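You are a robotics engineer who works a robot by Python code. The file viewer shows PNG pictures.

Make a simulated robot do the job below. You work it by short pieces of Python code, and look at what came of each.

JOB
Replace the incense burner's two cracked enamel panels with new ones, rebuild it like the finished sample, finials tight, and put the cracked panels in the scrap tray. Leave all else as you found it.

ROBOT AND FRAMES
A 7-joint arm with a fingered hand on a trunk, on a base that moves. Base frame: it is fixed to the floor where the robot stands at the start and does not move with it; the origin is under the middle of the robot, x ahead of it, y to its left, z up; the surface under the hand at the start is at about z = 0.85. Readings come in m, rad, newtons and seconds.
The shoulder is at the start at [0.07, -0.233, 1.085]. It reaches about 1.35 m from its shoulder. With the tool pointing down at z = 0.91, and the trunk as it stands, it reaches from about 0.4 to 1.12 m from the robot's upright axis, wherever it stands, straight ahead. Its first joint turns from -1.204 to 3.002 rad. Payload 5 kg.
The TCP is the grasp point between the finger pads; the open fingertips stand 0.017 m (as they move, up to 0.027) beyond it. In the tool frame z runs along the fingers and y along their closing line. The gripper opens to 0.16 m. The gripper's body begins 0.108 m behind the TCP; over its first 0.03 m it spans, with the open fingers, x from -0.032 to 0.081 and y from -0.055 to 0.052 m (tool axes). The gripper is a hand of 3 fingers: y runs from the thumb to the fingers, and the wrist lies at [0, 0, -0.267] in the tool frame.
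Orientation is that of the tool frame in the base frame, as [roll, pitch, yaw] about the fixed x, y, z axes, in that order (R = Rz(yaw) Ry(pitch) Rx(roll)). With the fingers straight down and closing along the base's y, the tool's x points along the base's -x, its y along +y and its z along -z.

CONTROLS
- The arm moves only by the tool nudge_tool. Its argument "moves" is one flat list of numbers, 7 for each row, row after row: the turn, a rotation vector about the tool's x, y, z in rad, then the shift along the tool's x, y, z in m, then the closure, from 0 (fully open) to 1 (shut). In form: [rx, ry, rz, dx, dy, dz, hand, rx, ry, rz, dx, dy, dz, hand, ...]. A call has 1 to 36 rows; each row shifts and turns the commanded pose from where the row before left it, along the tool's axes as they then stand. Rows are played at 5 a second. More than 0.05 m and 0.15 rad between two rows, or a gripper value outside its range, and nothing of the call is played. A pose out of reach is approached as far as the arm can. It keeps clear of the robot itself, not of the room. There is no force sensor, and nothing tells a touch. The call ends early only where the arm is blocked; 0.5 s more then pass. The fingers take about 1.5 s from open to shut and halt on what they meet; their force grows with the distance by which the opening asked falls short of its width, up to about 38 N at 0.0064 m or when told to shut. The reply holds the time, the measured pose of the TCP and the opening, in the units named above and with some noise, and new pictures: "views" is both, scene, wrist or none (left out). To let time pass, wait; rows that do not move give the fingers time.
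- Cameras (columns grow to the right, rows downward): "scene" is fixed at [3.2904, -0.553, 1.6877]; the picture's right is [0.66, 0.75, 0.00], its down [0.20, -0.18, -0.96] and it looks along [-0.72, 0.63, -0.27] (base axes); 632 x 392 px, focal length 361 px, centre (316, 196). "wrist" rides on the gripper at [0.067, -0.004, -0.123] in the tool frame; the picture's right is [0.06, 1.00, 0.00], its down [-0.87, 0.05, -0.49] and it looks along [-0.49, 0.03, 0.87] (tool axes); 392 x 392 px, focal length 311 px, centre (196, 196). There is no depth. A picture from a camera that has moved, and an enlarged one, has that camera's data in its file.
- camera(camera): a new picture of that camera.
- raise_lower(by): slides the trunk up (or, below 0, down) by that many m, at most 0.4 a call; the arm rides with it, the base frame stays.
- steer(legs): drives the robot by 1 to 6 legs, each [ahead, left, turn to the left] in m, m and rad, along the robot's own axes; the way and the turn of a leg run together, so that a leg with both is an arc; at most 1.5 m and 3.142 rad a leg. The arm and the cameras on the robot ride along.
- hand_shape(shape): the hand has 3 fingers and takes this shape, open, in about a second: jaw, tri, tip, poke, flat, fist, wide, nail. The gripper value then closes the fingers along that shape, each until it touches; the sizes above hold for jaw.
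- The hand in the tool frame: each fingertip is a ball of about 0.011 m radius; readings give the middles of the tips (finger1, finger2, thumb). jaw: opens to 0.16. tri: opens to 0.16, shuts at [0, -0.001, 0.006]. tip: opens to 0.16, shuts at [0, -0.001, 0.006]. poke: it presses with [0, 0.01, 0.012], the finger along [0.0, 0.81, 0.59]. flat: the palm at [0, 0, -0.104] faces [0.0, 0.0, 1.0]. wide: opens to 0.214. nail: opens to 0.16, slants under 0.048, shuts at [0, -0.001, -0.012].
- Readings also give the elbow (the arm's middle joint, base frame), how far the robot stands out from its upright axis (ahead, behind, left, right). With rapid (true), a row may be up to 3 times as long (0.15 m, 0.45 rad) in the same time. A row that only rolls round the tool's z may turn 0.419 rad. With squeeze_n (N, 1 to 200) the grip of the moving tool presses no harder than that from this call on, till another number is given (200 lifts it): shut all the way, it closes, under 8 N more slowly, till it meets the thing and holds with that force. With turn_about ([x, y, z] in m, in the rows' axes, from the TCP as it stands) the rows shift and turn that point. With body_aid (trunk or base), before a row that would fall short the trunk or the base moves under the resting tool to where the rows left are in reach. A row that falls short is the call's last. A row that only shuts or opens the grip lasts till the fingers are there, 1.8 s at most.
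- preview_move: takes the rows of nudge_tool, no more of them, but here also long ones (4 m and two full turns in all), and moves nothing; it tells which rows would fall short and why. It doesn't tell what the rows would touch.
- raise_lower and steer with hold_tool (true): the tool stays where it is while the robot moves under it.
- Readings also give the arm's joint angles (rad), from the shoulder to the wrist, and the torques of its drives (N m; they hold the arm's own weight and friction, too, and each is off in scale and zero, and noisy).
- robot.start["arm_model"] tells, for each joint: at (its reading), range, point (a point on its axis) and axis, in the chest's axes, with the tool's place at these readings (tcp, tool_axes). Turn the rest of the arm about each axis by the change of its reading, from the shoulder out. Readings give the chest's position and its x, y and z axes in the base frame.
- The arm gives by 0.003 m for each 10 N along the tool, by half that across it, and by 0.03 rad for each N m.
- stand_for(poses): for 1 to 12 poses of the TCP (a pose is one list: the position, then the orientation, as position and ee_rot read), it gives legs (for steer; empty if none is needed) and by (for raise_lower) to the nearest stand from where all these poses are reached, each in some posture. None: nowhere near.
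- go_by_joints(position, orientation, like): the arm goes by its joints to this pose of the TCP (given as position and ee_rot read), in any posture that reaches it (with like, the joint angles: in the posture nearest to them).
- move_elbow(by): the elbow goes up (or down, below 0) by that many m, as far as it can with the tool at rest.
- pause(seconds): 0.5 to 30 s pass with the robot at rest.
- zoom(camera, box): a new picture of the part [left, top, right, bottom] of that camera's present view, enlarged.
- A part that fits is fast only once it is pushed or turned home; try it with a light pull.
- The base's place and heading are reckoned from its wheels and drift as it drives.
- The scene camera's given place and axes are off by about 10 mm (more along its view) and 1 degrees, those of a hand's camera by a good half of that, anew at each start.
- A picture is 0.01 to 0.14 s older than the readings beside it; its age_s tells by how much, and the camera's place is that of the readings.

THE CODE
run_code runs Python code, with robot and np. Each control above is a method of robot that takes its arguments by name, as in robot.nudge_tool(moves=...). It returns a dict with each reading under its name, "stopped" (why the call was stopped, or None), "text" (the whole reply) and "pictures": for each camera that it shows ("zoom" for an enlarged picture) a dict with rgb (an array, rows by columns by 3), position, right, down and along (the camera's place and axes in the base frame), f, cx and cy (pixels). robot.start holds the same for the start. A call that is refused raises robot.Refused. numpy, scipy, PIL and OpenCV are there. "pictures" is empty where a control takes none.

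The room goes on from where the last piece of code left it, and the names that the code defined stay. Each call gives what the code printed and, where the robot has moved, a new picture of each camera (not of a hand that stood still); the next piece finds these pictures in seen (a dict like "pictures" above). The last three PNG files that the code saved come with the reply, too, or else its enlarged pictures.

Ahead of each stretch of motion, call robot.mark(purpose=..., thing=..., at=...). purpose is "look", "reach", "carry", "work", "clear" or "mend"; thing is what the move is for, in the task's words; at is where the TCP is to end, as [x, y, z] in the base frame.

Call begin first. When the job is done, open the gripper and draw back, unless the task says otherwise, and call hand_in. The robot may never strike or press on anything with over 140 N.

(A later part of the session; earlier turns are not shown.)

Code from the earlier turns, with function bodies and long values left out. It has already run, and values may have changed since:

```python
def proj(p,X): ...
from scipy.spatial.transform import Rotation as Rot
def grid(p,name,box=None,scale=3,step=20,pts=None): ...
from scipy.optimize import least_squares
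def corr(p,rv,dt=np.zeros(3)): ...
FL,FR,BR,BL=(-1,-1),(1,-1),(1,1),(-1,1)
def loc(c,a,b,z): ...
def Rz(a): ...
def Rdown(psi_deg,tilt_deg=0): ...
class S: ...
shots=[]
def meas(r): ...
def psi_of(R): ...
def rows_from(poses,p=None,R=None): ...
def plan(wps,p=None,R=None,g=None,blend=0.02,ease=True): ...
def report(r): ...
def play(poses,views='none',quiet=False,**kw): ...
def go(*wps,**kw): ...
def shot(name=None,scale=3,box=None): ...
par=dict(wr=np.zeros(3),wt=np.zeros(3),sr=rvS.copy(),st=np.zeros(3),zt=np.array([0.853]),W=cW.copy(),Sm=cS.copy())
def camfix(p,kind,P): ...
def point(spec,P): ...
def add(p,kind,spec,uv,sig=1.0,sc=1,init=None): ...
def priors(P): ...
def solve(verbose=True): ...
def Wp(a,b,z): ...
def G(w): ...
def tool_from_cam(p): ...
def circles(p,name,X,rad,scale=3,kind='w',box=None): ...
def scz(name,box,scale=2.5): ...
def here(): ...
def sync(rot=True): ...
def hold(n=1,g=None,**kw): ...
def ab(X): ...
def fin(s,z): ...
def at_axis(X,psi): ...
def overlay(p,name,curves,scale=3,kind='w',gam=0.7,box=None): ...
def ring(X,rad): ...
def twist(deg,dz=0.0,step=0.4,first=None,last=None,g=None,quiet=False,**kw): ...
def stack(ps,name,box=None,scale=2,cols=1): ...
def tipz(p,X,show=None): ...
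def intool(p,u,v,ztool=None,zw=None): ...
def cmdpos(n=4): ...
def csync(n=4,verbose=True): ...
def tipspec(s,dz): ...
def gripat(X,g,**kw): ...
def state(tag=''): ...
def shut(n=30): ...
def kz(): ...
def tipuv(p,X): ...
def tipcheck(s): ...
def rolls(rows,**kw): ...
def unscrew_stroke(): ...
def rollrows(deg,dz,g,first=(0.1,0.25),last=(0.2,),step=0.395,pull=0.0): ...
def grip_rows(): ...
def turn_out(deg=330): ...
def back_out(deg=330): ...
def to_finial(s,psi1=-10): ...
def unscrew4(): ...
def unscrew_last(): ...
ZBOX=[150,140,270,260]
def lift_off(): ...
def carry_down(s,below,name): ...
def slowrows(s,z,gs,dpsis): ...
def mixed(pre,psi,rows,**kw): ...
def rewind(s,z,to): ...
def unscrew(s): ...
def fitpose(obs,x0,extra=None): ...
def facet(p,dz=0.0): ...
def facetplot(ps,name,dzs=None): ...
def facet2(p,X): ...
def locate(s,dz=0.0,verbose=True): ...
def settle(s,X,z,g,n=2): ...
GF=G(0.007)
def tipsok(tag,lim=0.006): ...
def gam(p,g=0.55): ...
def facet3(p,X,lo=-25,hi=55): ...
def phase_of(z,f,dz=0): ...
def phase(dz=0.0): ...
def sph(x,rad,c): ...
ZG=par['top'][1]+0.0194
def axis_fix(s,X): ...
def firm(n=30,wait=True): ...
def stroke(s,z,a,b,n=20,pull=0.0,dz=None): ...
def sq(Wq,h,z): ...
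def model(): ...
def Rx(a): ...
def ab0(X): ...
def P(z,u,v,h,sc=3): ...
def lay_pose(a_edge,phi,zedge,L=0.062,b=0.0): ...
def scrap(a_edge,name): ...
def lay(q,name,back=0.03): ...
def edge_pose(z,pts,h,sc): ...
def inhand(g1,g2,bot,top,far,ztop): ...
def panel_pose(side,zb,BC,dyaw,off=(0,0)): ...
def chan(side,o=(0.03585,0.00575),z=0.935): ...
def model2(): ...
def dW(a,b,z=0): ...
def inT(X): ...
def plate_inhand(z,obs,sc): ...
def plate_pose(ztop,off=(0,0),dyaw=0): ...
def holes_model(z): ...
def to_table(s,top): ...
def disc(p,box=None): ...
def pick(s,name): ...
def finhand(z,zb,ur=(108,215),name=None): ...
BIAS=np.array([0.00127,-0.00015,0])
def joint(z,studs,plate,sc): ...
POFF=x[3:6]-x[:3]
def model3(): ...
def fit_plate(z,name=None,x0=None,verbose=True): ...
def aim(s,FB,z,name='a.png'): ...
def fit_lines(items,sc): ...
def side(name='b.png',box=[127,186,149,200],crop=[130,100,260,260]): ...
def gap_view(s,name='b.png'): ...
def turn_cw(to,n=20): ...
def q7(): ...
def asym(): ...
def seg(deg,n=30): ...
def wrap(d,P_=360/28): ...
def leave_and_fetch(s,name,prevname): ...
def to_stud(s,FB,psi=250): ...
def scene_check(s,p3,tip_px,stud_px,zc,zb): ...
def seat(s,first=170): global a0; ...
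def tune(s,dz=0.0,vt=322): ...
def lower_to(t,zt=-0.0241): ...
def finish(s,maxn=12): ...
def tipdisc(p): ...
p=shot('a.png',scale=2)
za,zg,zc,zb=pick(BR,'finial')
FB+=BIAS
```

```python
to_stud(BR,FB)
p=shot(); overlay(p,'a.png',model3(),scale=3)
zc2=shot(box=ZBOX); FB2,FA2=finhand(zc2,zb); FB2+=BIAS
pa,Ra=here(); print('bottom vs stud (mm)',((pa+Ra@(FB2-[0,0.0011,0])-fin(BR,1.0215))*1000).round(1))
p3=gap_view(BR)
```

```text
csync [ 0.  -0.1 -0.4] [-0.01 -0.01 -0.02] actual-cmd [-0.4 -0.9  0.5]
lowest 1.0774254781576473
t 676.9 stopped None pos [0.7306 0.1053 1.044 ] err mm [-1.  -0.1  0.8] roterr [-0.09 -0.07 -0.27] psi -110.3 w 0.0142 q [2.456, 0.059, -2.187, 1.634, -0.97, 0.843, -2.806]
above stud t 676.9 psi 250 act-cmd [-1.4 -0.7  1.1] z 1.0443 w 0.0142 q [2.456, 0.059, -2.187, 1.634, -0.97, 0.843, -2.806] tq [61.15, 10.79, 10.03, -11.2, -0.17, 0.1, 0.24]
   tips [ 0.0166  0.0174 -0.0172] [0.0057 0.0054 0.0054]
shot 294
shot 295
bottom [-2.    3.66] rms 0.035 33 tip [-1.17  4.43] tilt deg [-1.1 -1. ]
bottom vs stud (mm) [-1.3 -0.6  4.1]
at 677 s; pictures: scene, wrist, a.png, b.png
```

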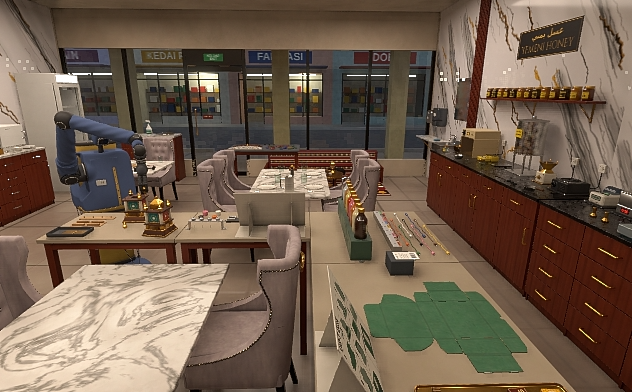

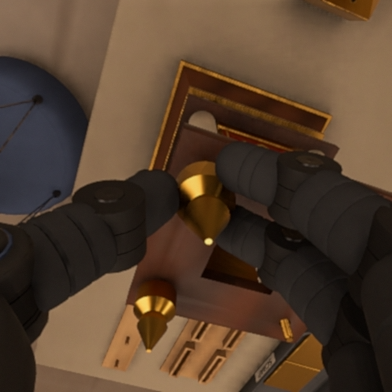

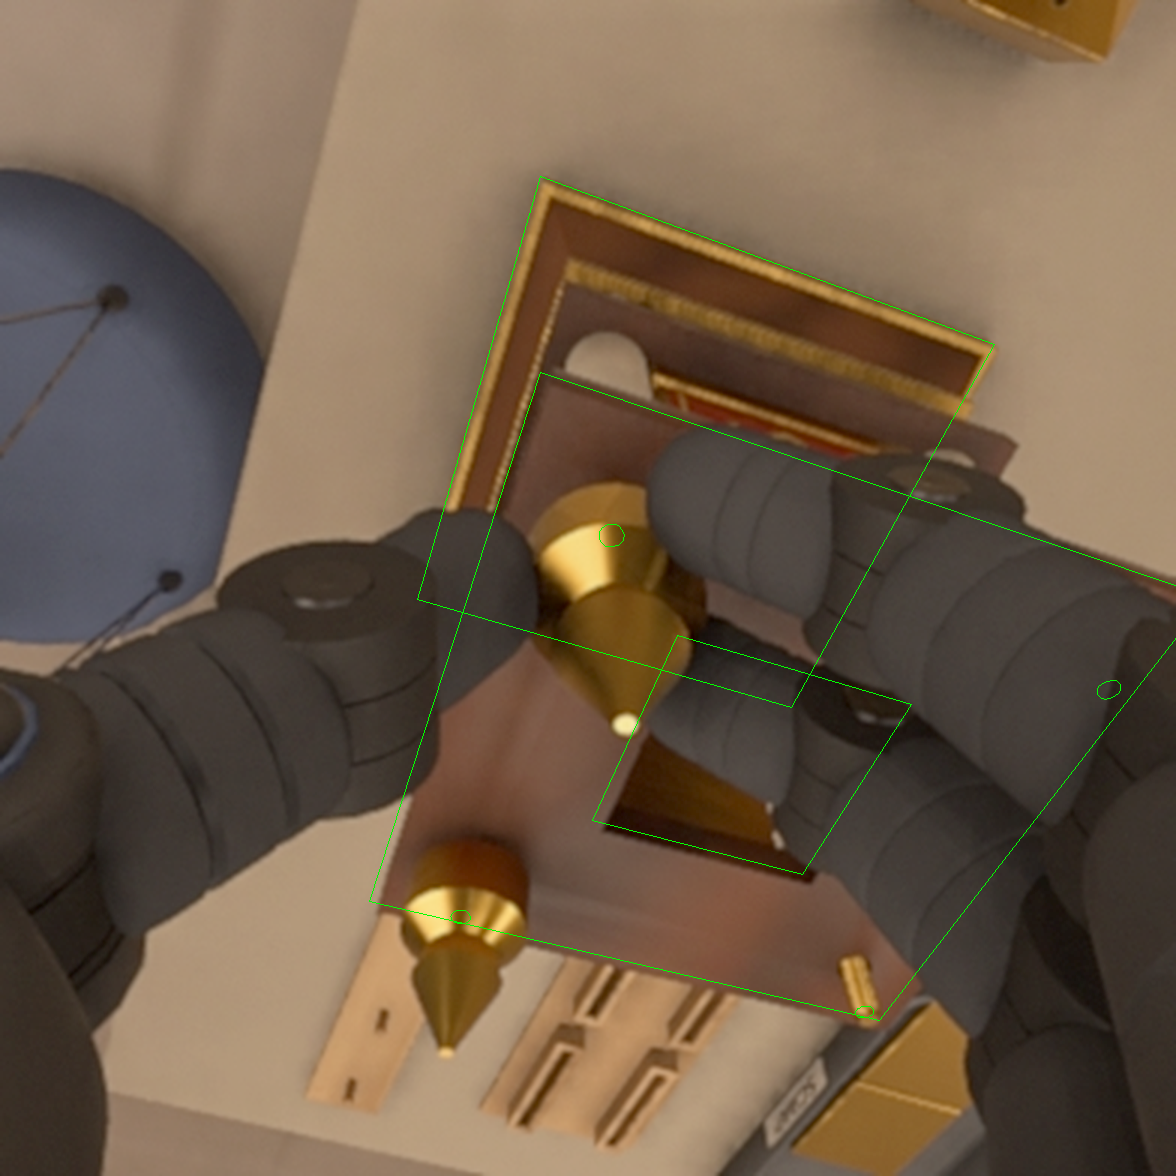

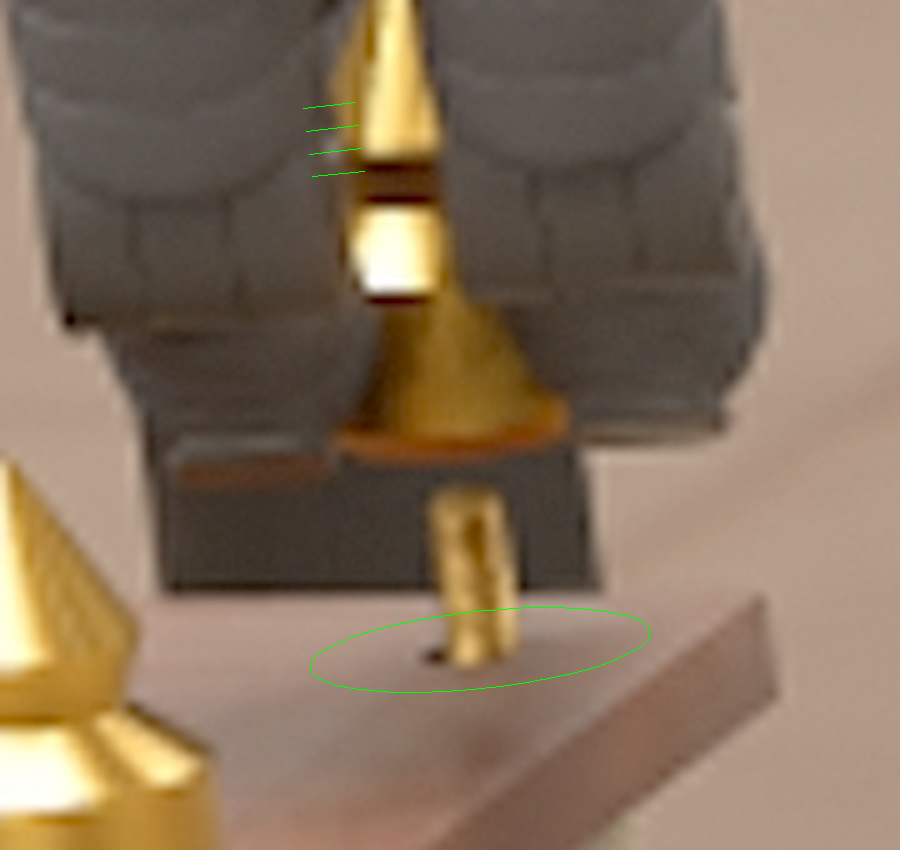

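```python
z1=shot(box=[150,40,240,130]); z2=shot(box=[115,275,205,365]); z3=shot(box=[240,270,330,360])
for i,z in enumerate((z1,z2,z3)): overlay(z,'abc'[i]+'.png',model3()+[ring(fin(BL,1.0498),0.0012)],scale=2)
```

```text
shot 296
shot 297
shot 298
at 677 s; pictures: a.png, b.png, c.png
```

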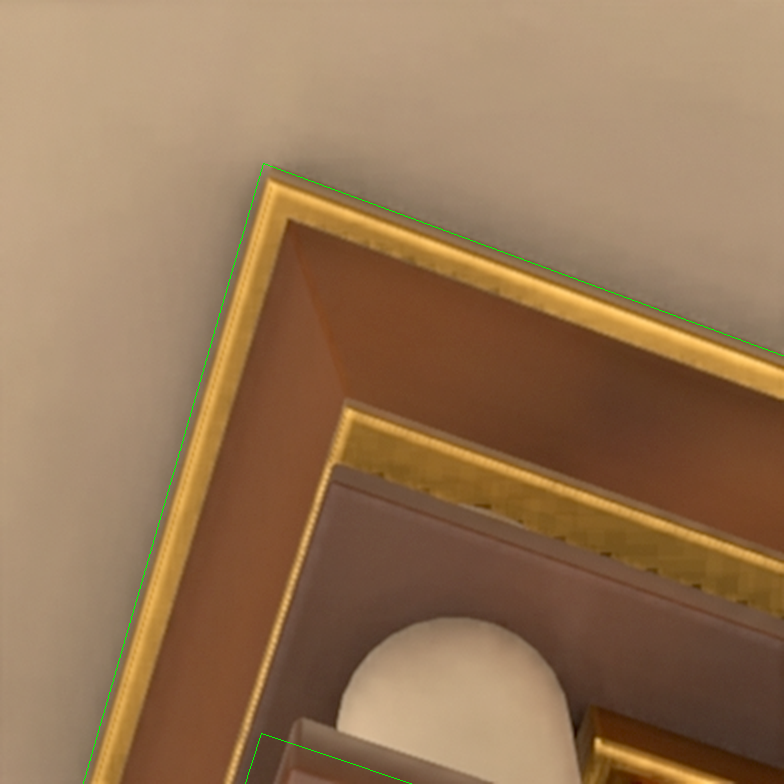

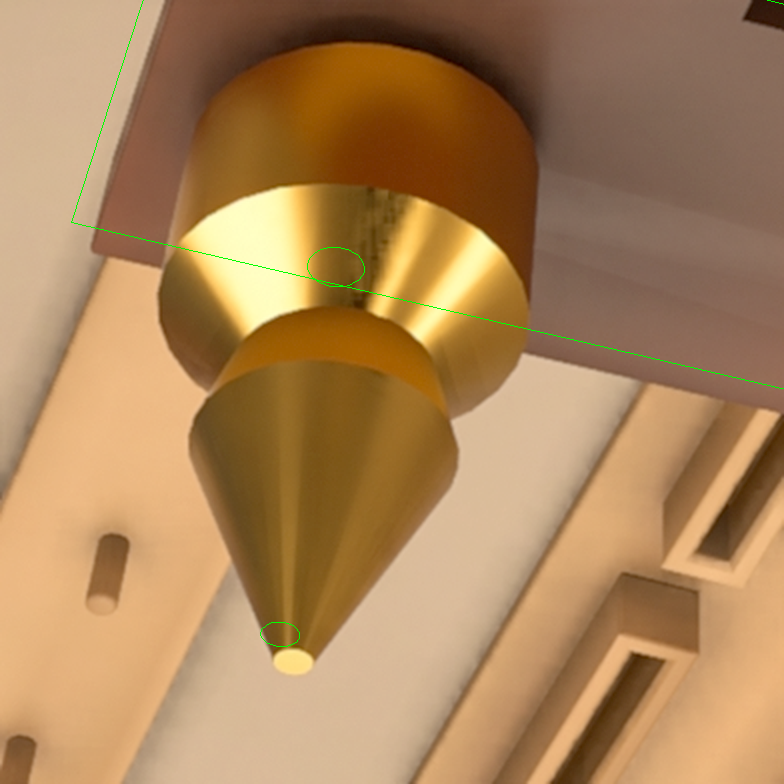

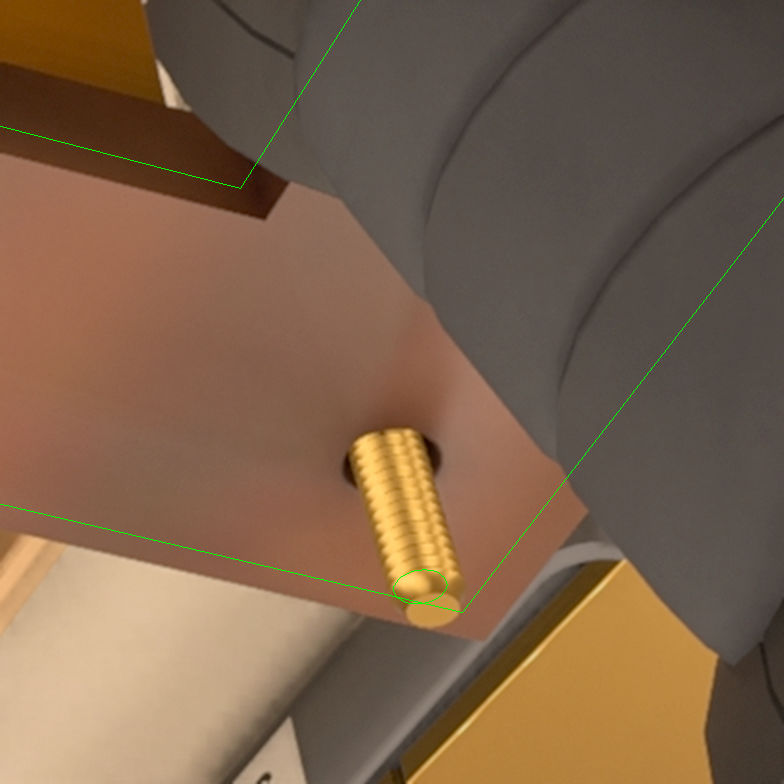

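```python
def fitrel(items,sc=2,rot=0.004):
    """items: (picture,(u,v),X model). Fits a small shift + tilt of the world as seen from the hand; returns function X->seen X"""
    pa,_=here()
    def T(x,X): return pa+Rot.from_rotvec(x[3:6]).as_matrix()@(np.array(X)-pa)+x[:3]
    def f(x):
        r=[]
        for z,uv,X,pl in items:
            Xq=np.array(X)+(np.array([x[6],x[7],0]) if pl else 0)
            q=proj(camfix(z,'w',par),T(x,Xq))[0]; r+=list((q-np.array(uv)/sc)/(z['f']/311)/0.3)
        return np.array(r+list(x[3:6]/rot)+[x[2]/0.001,x[6]/0.001,x[7]/0.001])
    o=least_squares(f,np.zeros(8),x_scale=0.001); print('res',o.fun.round(1),'x',(o.x*1000).round(2)); return (lambda X:T(o.x,X)),o.x
def PL(a,b,z=1.0072):
    Wq=par['W']+POFF; c,s_=np.cos(Wq[2]),np.sin(Wq[2]); return np.array([Wq[0]+c*a-s_*b,Wq[1]+s_*a+c*b,z])
def BD(a,b,z):
    Wq=par['W']; c,s_=np.cos(Wq[2]),np.sin(Wq[2]); return np.array([Wq[0]+c*a-s_*b,Wq[1]+s_*a+c*b,z])
h=0.0639
items=[(z1,(268,168),BD(.0749,.0749,.8613),0),(z1,(287,768),PL(h,h),1),(z2,(92,250),PL(-h,h),1),(z2,(293,661),fin(BL,1.0498),0),(z3,(433,609),fin(FL,1.0215),0),(z3,(485,640),PL(-h,-h),1),(z3,(267,219),PL(-.0245,-.0245),1)]
Tf,x=fitrel(items)
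st=Tf(fin(BR,1.0215)); 
c=camfix(z1,'w',par)
pa,Ra=here()
print('stud in tool (mm)',(Ra.T@(st-pa)*1000).round(2),'finial bottom',(FB2*1000).round(2))
u,v=proj(camfix(zc2,'w',par),st)[0]; print('stud via cam',(intool(zc2,u,v,zw=st[2])*1000).round(2))
```

```text
res [ 0.6  0.6  0.6  0.2 -0.2  0.5 -1.   0.4  1.  -0.5  0.1 -0.5 -0.9 -0.8
  0.2 -0.1  0.3  1.6  0.5 -1.2] x [ 0.51 -0.65  1.56  0.71 -0.49  1.22  0.54 -1.24]
stud in tool (mm) [-0.16  4.16 21.22] finial bottom [-0.73  3.51 18.68]
stud via cam [-0.17  4.16 21.22]
at 677 s; pictures: none, as the robot has not moved
```

```python
csync(2)
d=S.R@np.array([0.0005,0.0006,0])
go(dict(p=S.p+d+[0,0,-0.002],v=0.002,b=0),dict(p=S.p+d+[0,0,-0.009],v=0.002),quiet=True)
tipsok('on stud',0.004); z=shot(box=ZBOX); print(tipdisc(zc2),tipdisc(z)); finhand(z,zb)
p3=gap_view(BR)
```

```text
csync [-0.3  0.3  0.3] [-0.01  0.01 -0.02] actual-cmd [-1.2 -1.   0.8]
on stud t 678.4 psi 250 act-cmd [-0.4 -0.5 -0.2] z 1.0343 w 0.0128 q [2.445, 0.059, -2.189, 1.637, -0.967, 0.831, -2.803] tq [60.71, 9.19, 10.7, -10.91, 0.02, 0.06, 0.21]
   tips [ 0.0145  0.0162 -0.0159] [0.0053 0.0054 0.0044]
shot 299
(np.float64(191.7215909090909), np.float64(331.90340909090907), np.int64(352)) (np.float64(198.99725274725276), np.float64(326.0164835164835), np.int64(364))
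bottom [-3.24  1.91] rms 0.769 33 tip [-0.33  5.14] tilt deg [-3.9 -4.3]
at 678 s; pictures: scene, wrist, b.png
```

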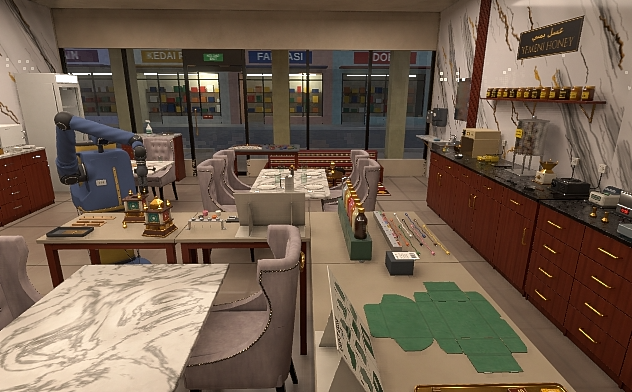

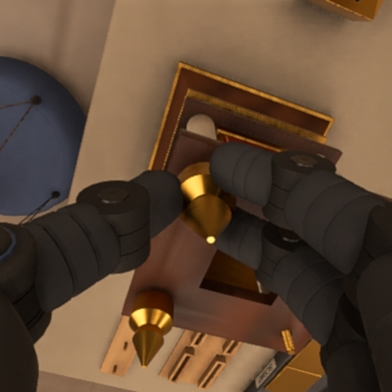

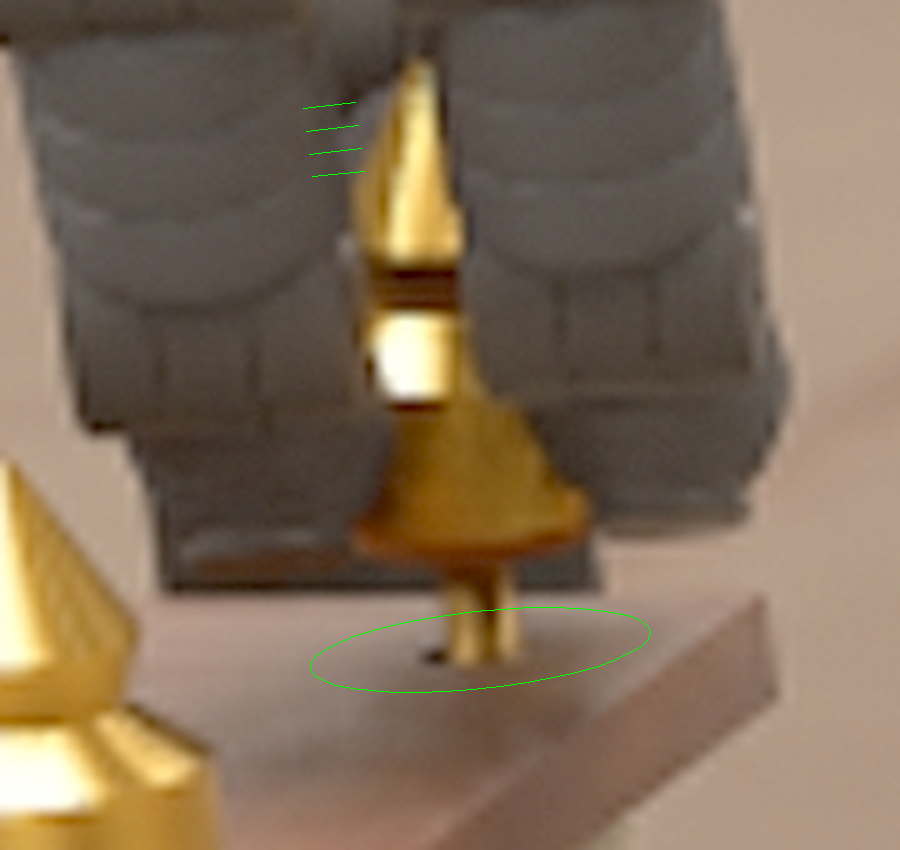

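```python
stack([zc2,shots[-1]],'a.png',scale=2,cols=2)
```

```text
at 678 s; pictures: a.png
```

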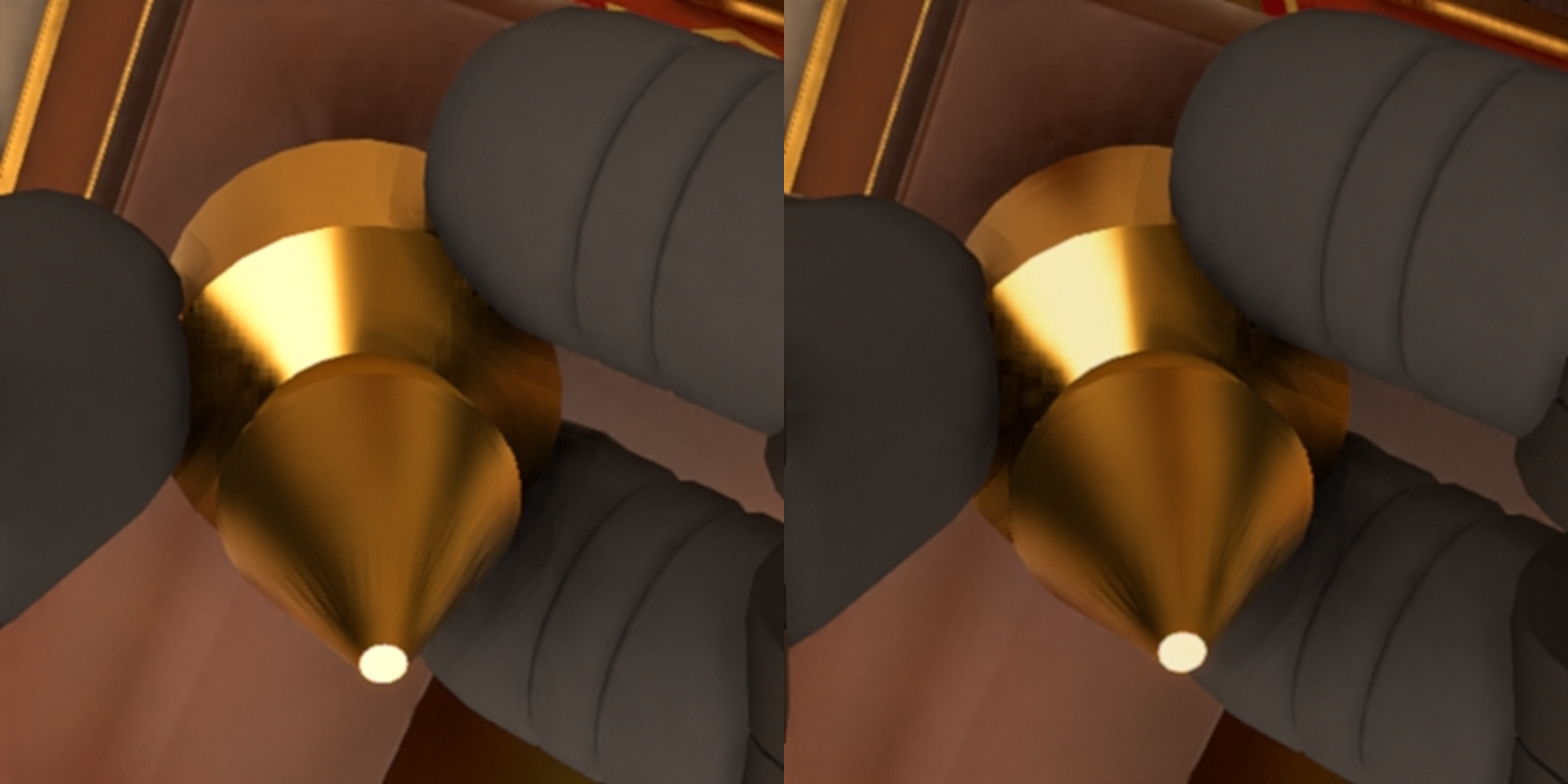

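```python
go(dict(p=S.p+[0,0,-0.0045],v=0.0015),quiet=True)
tipsok('on thread',0.004); z=shot(box=ZBOX); print(tipdisc(z)); 
p3=gap_view(BR); stack([shots[-2],shots[-1]],'a.png',scale=2,cols=2)
```

```text
on thread t 679.4 psi 250 act-cmd [-1.5 -1.5  0.8] z 1.0308 w 0.0128 q [2.44, 0.061, -2.189, 1.642, -0.963, 0.824, -2.8] tq [60.99, 10.67, 10.06, -11.22, -0.07, -0.27, 0.25]
   tips [ 0.0145  0.0162 -0.0159] [0.0053 0.0054 0.0044]
shot 300
(np.float64(198.3674033149171), np.float64(327.79834254143645), np.int64(362))
at 679 s; pictures: scene, wrist, b.png, a.png
```

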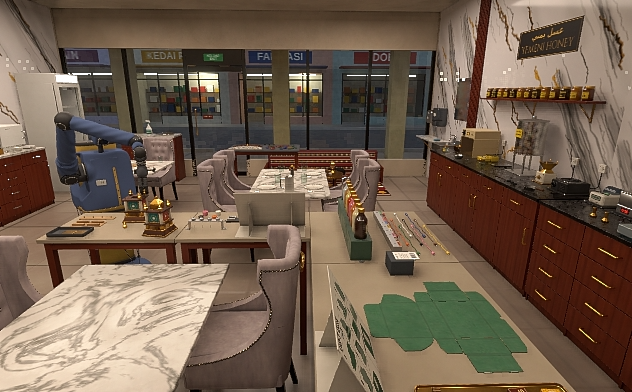

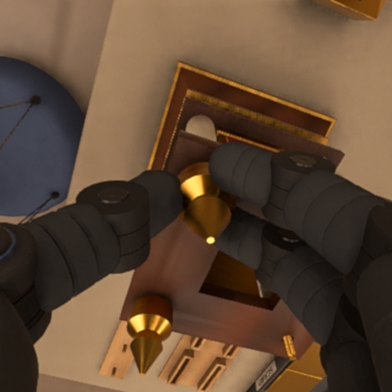

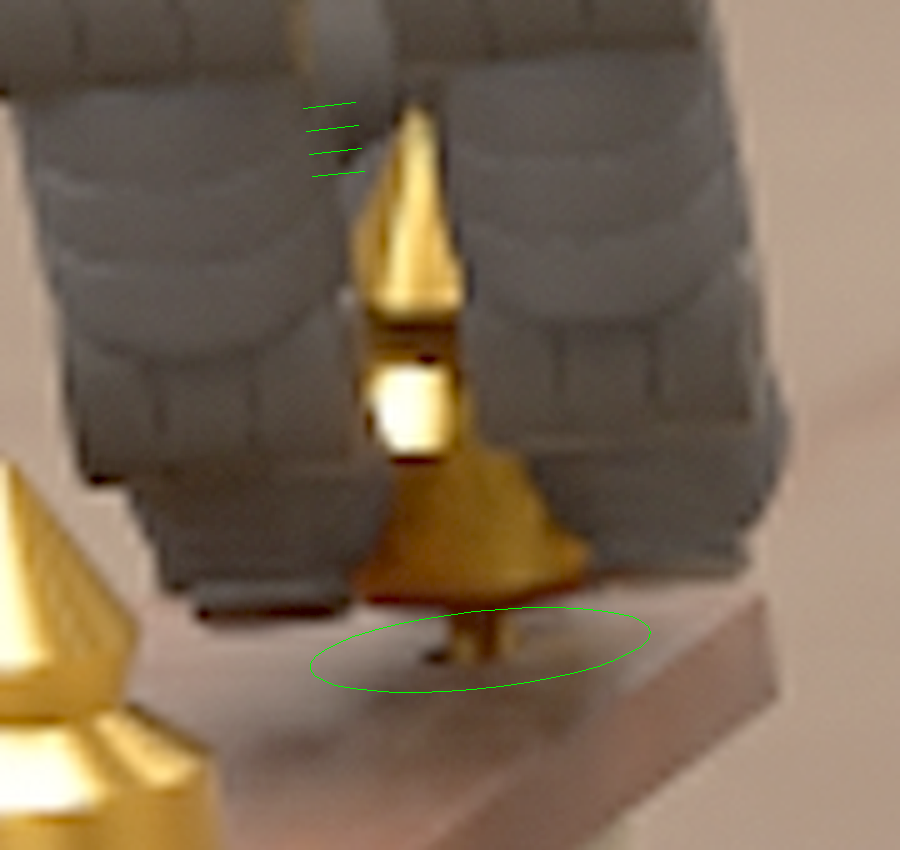

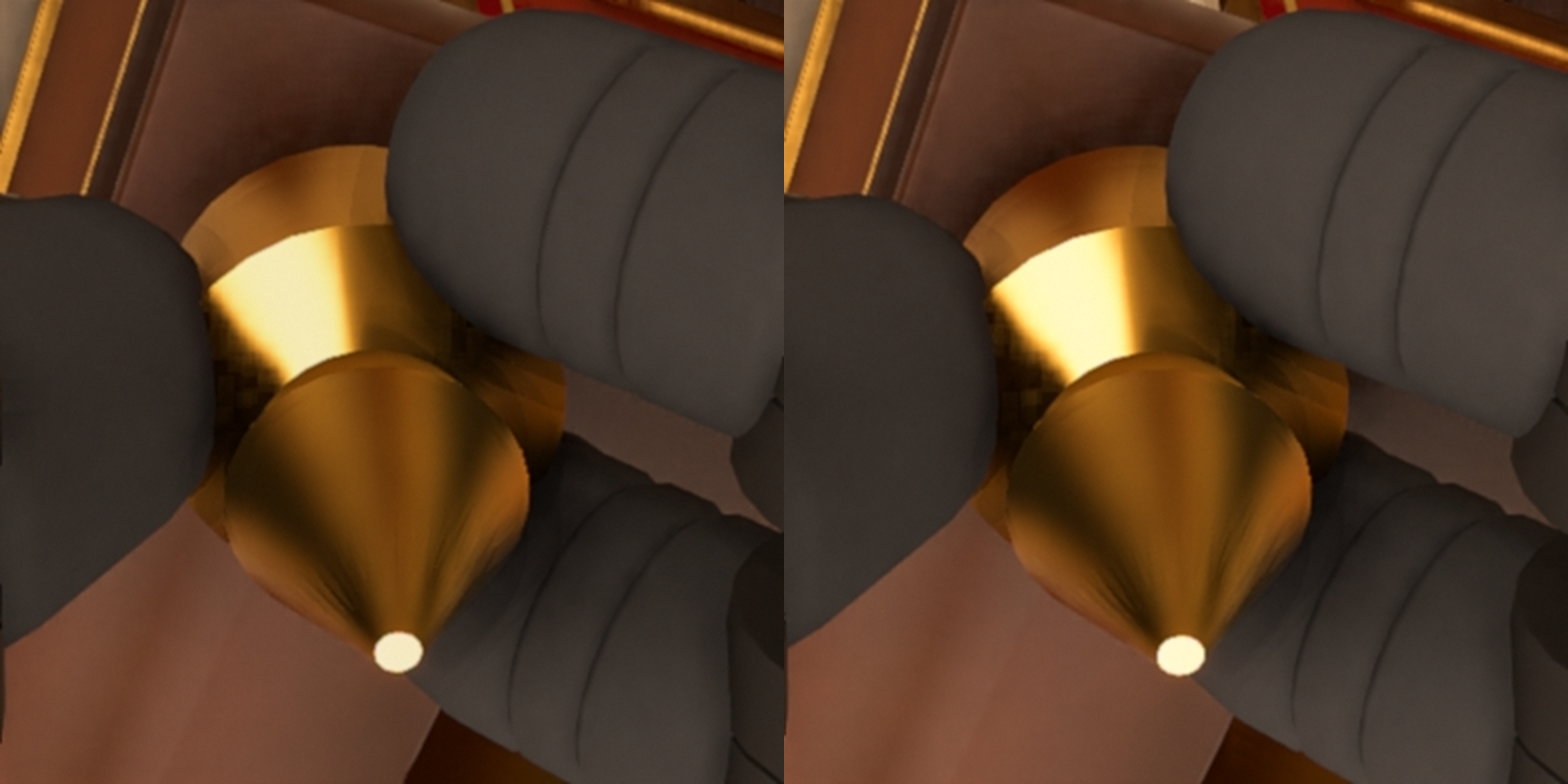

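```python
go(dict(p=S.p+[0,0,-0.0015],v=0.001),quiet=True)
tipsok('pushed',0.004); z=shot(box=ZBOX); print(tipdisc(z)); 
p3=gap_view(BR); stack([shots[-2],shots[-1]],'a.png',scale=2,cols=2)
```

```text
pushed t 680.0 psi 250 act-cmd [-0.3 -0.3 -0.1] z 1.0284 w 0.0124 q [2.438, 0.061, -2.189, 1.642, -0.963, 0.82, -2.798] tq [60.35, 8.55, 11.37, -11.76, 0.5, -0.53, 0.2]
   tips [ 0.0145  0.0162 -0.017 ] [0.0053 0.0054 0.0039]
shot 301
(np.float64(179.87209302325581), np.float64(335.96802325581393), np.int64(344))
at 680 s; pictures: scene, wrist, b.png, a.png
```

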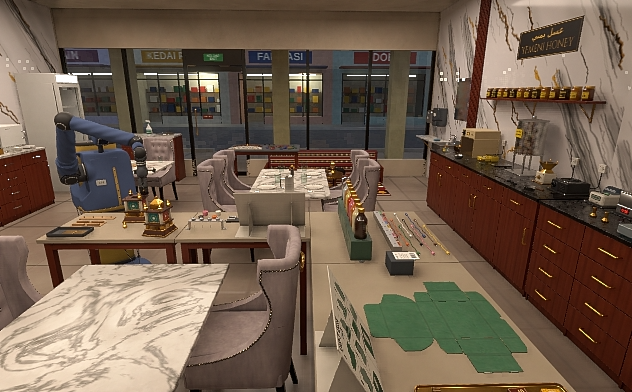

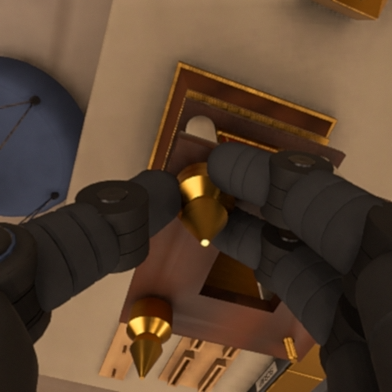

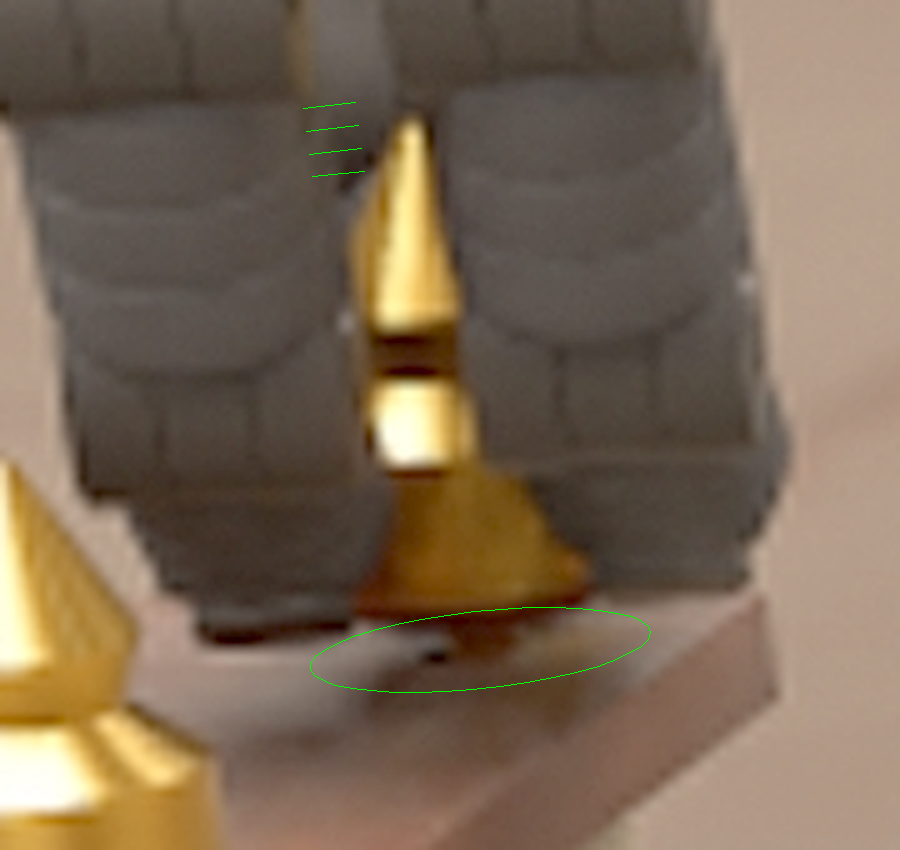

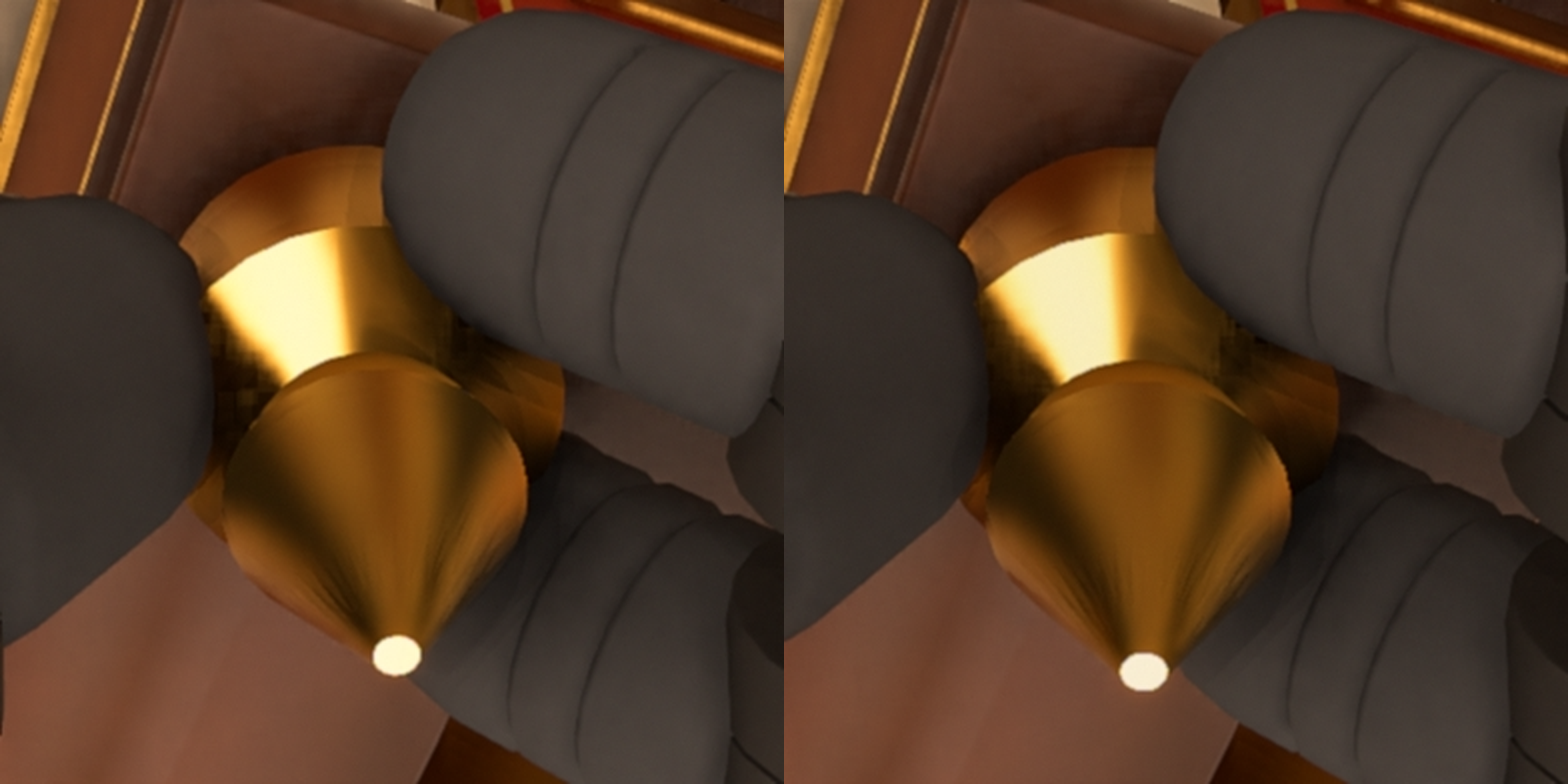

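```python
z=shots[-1]; u,v,n=tipdisc(z); t=intool(z,u,v,zw=par['tip'][1]+0.0045); print('tip in tool',(t*1000).round(1))
csync(3); cm=S.R.T@(fin(BR,S.p[2])-S.p); print('model axis in cmd frame',(cm*1000).round(1))
```

```text
tip in tool [ -0.3   3.1 -25.9]
csync [-0.  -0.1  0.1] [ 0.   -0.01  0.01] actual-cmd [-0.3 -0.1 -0.3]
model axis in cmd frame [-1.5  2.1  0. ]
at 680 s; pictures: scene, wrist
```

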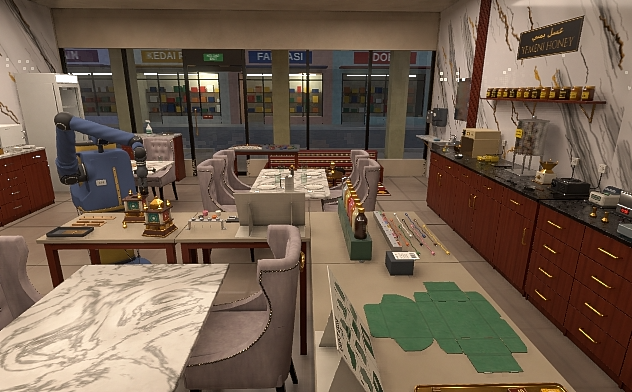

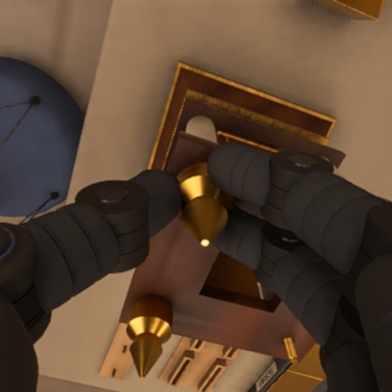

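```python
robot.mark(purpose='work',thing='finial',at=list(fin(BR,1.0258)))
COFF=np.array([-0.0008,0.0023,0])
try:
    rolls(rollrows(-130,-130/360*0.001,GF),squeeze_n=16)
    if tipsok('part',0.005):
        rolls(rollrows(-200,-200/360*0.001,GF),squeeze_n=16); tipsok('end',0.006)
finally:
    COFF=np.array([0,0.004,0])
z=shot(box=ZBOX); print(tipdisc(z)); p3=gap_view(BR); grid(z,'a.png',scale=1.5)
```

```text
part t 682.0 psi 120.0 act-cmd [ 0.  -0.5  0.5] z 1.0287 w 0.0126 q [2.297, 0.124, -1.983, 1.592, -1.25, 0.709, -0.658] tq [67.36, 5.9, 14.82, -9.44, 0.18, 1.0, 0.14]
   tips [ 0.0145  0.0162 -0.0159] [0.0053 0.0054 0.0044]
end t 684.6 psi -80.0 act-cmd [ 0.6 -0.9  0.3] z 1.028 w 0.0127 q [2.244, 0.143, -1.899, 1.592, -1.344, 0.656, 2.812] tq [64.29, 3.94, 15.1, -9.06, 0.91, 0.03, 0.2]
   tips [ 0.0145  0.0157 -0.0168] [0.0053 0.0046 0.0039]
shot 302
(np.float64(177.19398907103826), np.float64(335.3387978142076), np.int64(366))
at 685 s; pictures: scene, wrist, b.png, a.png
```

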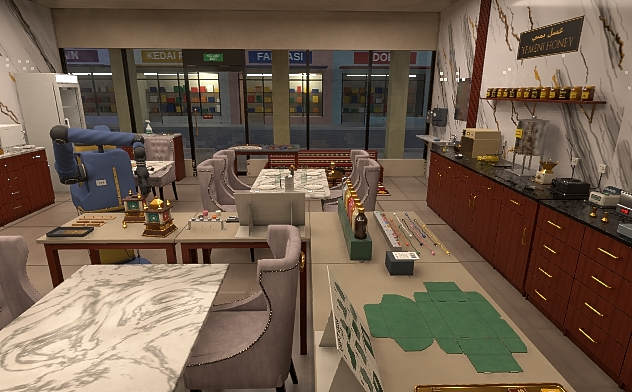

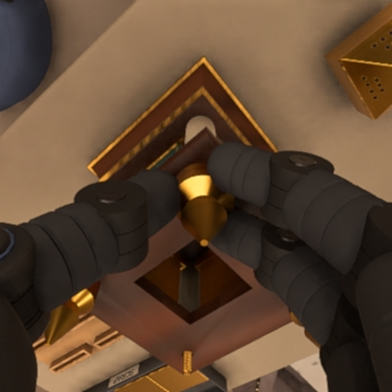

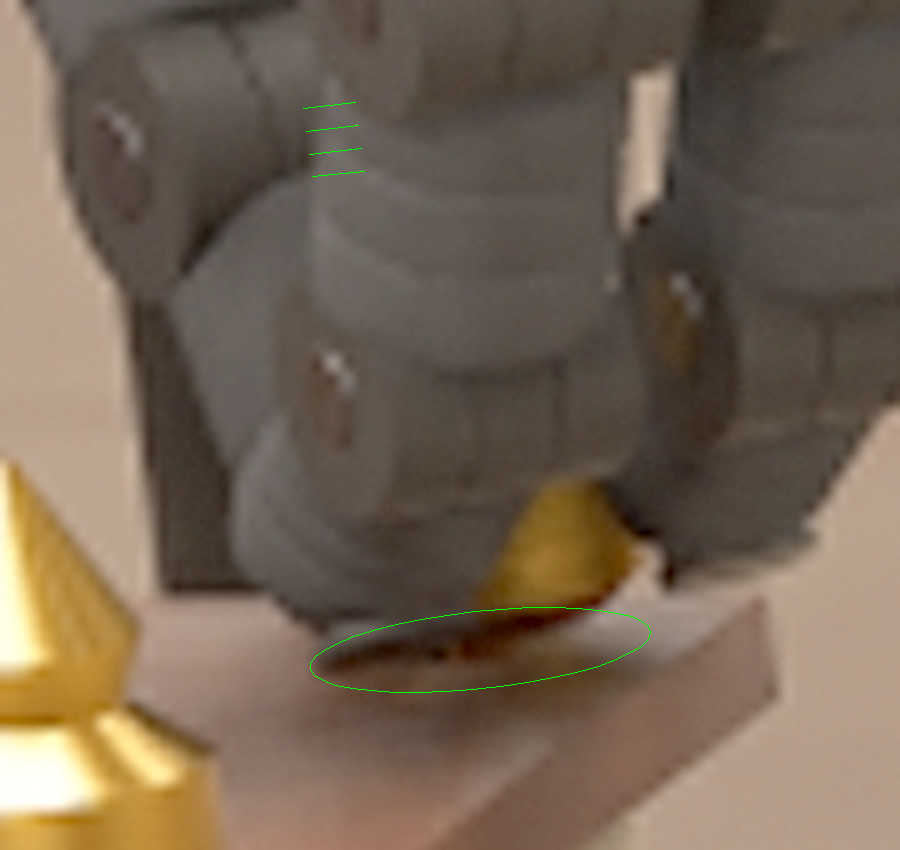

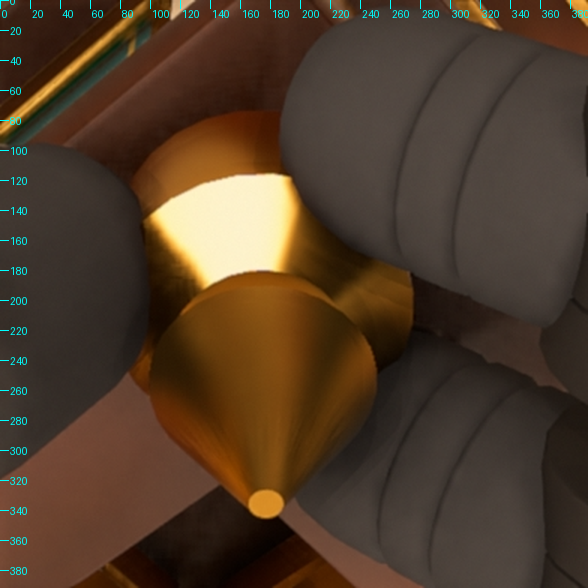

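```python
rewind(BR,ZG+0.0024,250); t=tune(BR,0.0037); p3=gap_view(BR)
```

```text
shot 303
disc 197.5 325.0 343 in tool [ -0.3   5.  -24. ] cmd z 1.029 axis-model [0. 0. 0.]
at 689 s; pictures: scene, wrist, b.png
```

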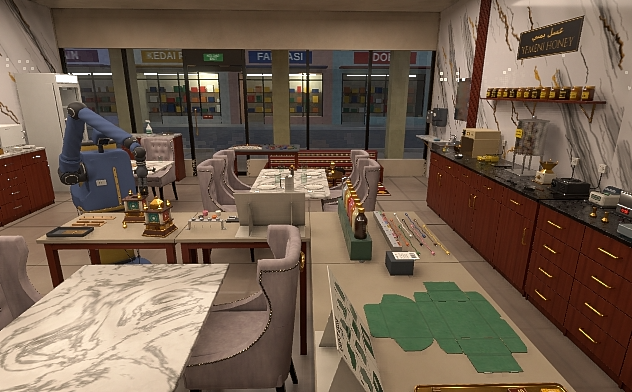

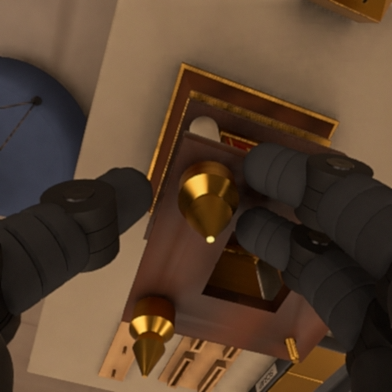

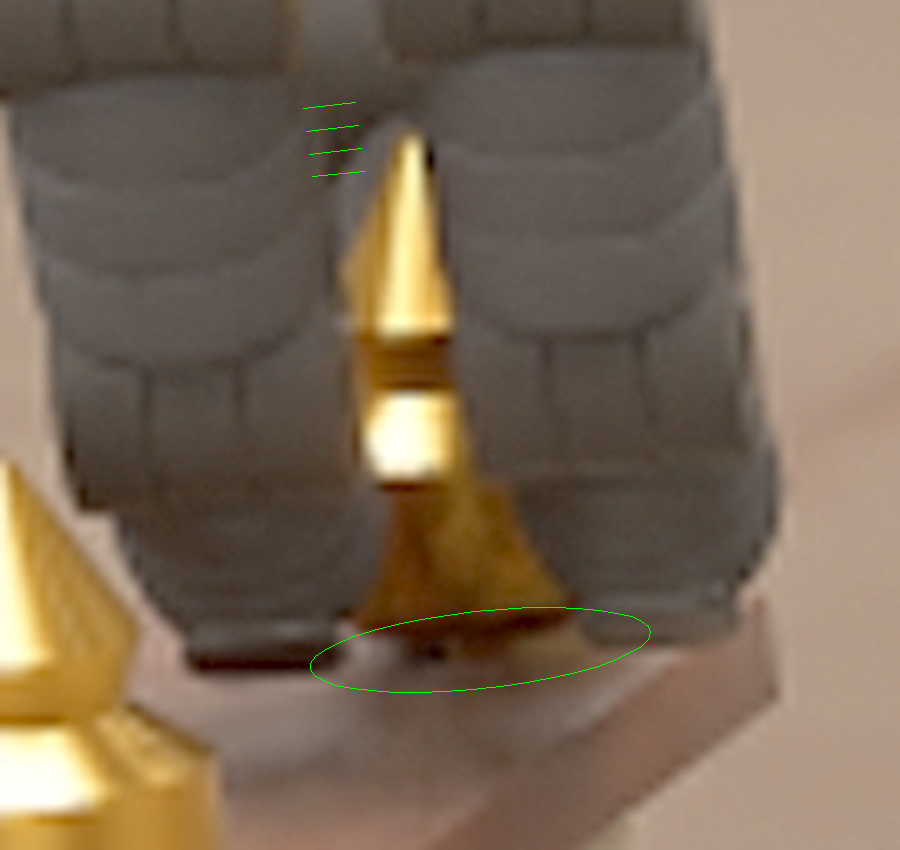

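```python
turn_cw(-80); rewind(BR,ZG+0.0015,250); t=tune(BR,0.0028)
turn_cw(-80); rewind(BR,ZG+0.0006,250); t=tune(BR,0.0019)
p3=gap_view(BR)
```

```text
grip t 690.2 psi 249.312 act-cmd [ 0.7  0.4 -1.4] z 1.0277 w 0.0158 q [2.623, -0.08, -2.503, 1.696, -0.412, 0.932, -2.52] tq [56.76, 14.74, 5.29, -11.82, 0.11, 0.61, 0.23]
   tips [ 0.0176  0.0196 -0.0164] [0.0066 0.006  0.0045]
  end t 694.2 psi -80.0 act-cmd [ 0.8  0.2 -0.4] z 1.0278 w 0.0147 q [2.238, 0.152, -1.883, 1.597, -1.354, 0.649, 2.81] tq [65.32, 7.08, 13.26, -8.17, -0.54, 0.29, 0.2]
   tips [ 0.0171  0.0196 -0.0164] [0.0061 0.006  0.0045]
shot 304
disc 196.3 320.4 340 in tool [ -1.    5.  -22.1] cmd z 1.0281 axis-model [0. 0. 0.]
  grip t 699.8 psi 249.312 act-cmd [ 0.3 -0.2  0.3] z 1.0284 w 0.0191 q [2.621, -0.077, -2.498, 1.696, -0.422, 0.929, -2.527] tq [56.78, 14.38, 5.56, -11.08, -0.2, 1.05, 0.2]
   tips [ 0.018   0.0187 -0.0168] [0.0058 0.0066 0.0027]
  end t 703.8 psi -80.0 act-cmd [-0.1  0.   1.2] z 1.0284 w 0.0165 q [2.234, 0.147, -1.885, 1.59, -1.361, 0.651, 2.805] tq [65.18, 5.38, 14.37, -8.18, 0.19, 0.59, 0.19]
   tips [ 0.0168  0.018  -0.0166] [0.0064 0.0058 0.0037]
shot 305
disc 200.9 318.7 348 in tool [  0.4   5.3 -23.8] cmd z 1.0272 axis-model [0. 0. 0.]
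at 708 s; pictures: scene, wrist, b.png
```

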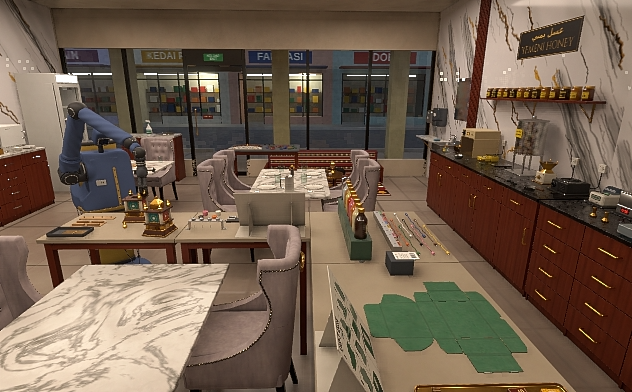

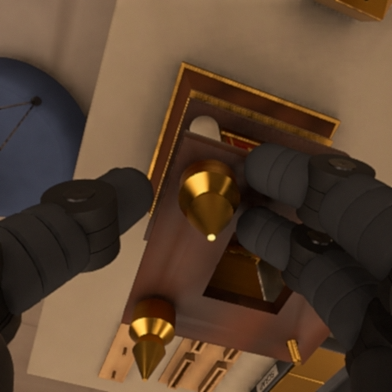

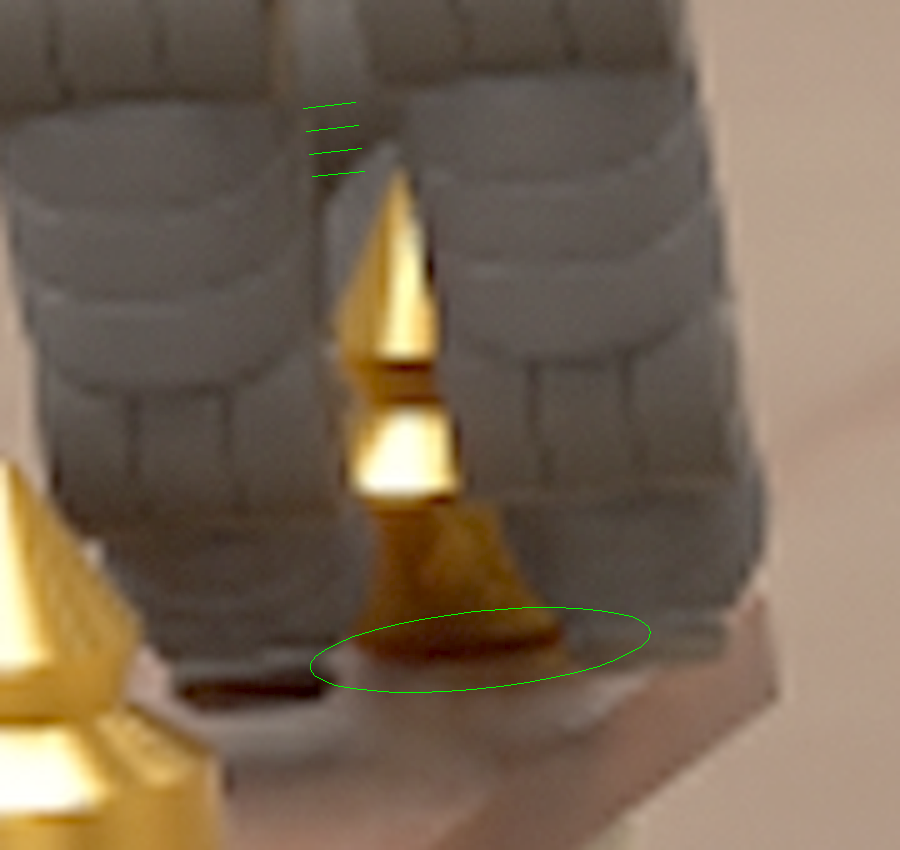

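```python
turn_cw(-80); print('q7',q7()); rewind(BR,ZG-0.0006,250); t=tune(BR,0.001); state()
p3=gap_view(BR)
```

```text
grip t 709.9 psi 249.312 act-cmd [0.2 0.5 0.2] z 1.0274 w 0.02 q [2.621, -0.077, -2.501, 1.698, -0.414, 0.927, -2.517] tq [59.35, 16.18, 6.48, -12.88, 0.08, 0.51, 0.23]
   tips [ 0.0191  0.0187 -0.0164] [0.004  0.0058 0.003 ]
  end t 714.0 psi -80.0 act-cmd [0.6 0.1 0.4] z 1.0267 w 0.0161 q [2.239, 0.147, -1.89, 1.595, -1.354, 0.653, 2.813] tq [66.74, 3.61, 15.15, -8.11, 0.14, 1.06, 0.18]
   tips [ 0.018   0.0187 -0.0173] [0.0048 0.0058 0.0034]
q7 0.18
shot 306
disc 197.9 318.0 332 in tool [ -0.4   5.1 -22.5] cmd z 1.026 axis-model [0. 0. 0.]
 t 718.5 psi 250.0 act-cmd [-0.5  0.3  2.2] z 1.0283 w 0.0345 q [2.655, -0.119, -2.566, 1.702, -0.288, 0.941, -2.464] tq [54.41, 16.86, 3.55, -12.53, -0.23, 0.19, 0.18]
at 718 s; pictures: scene, wrist, b.png
```

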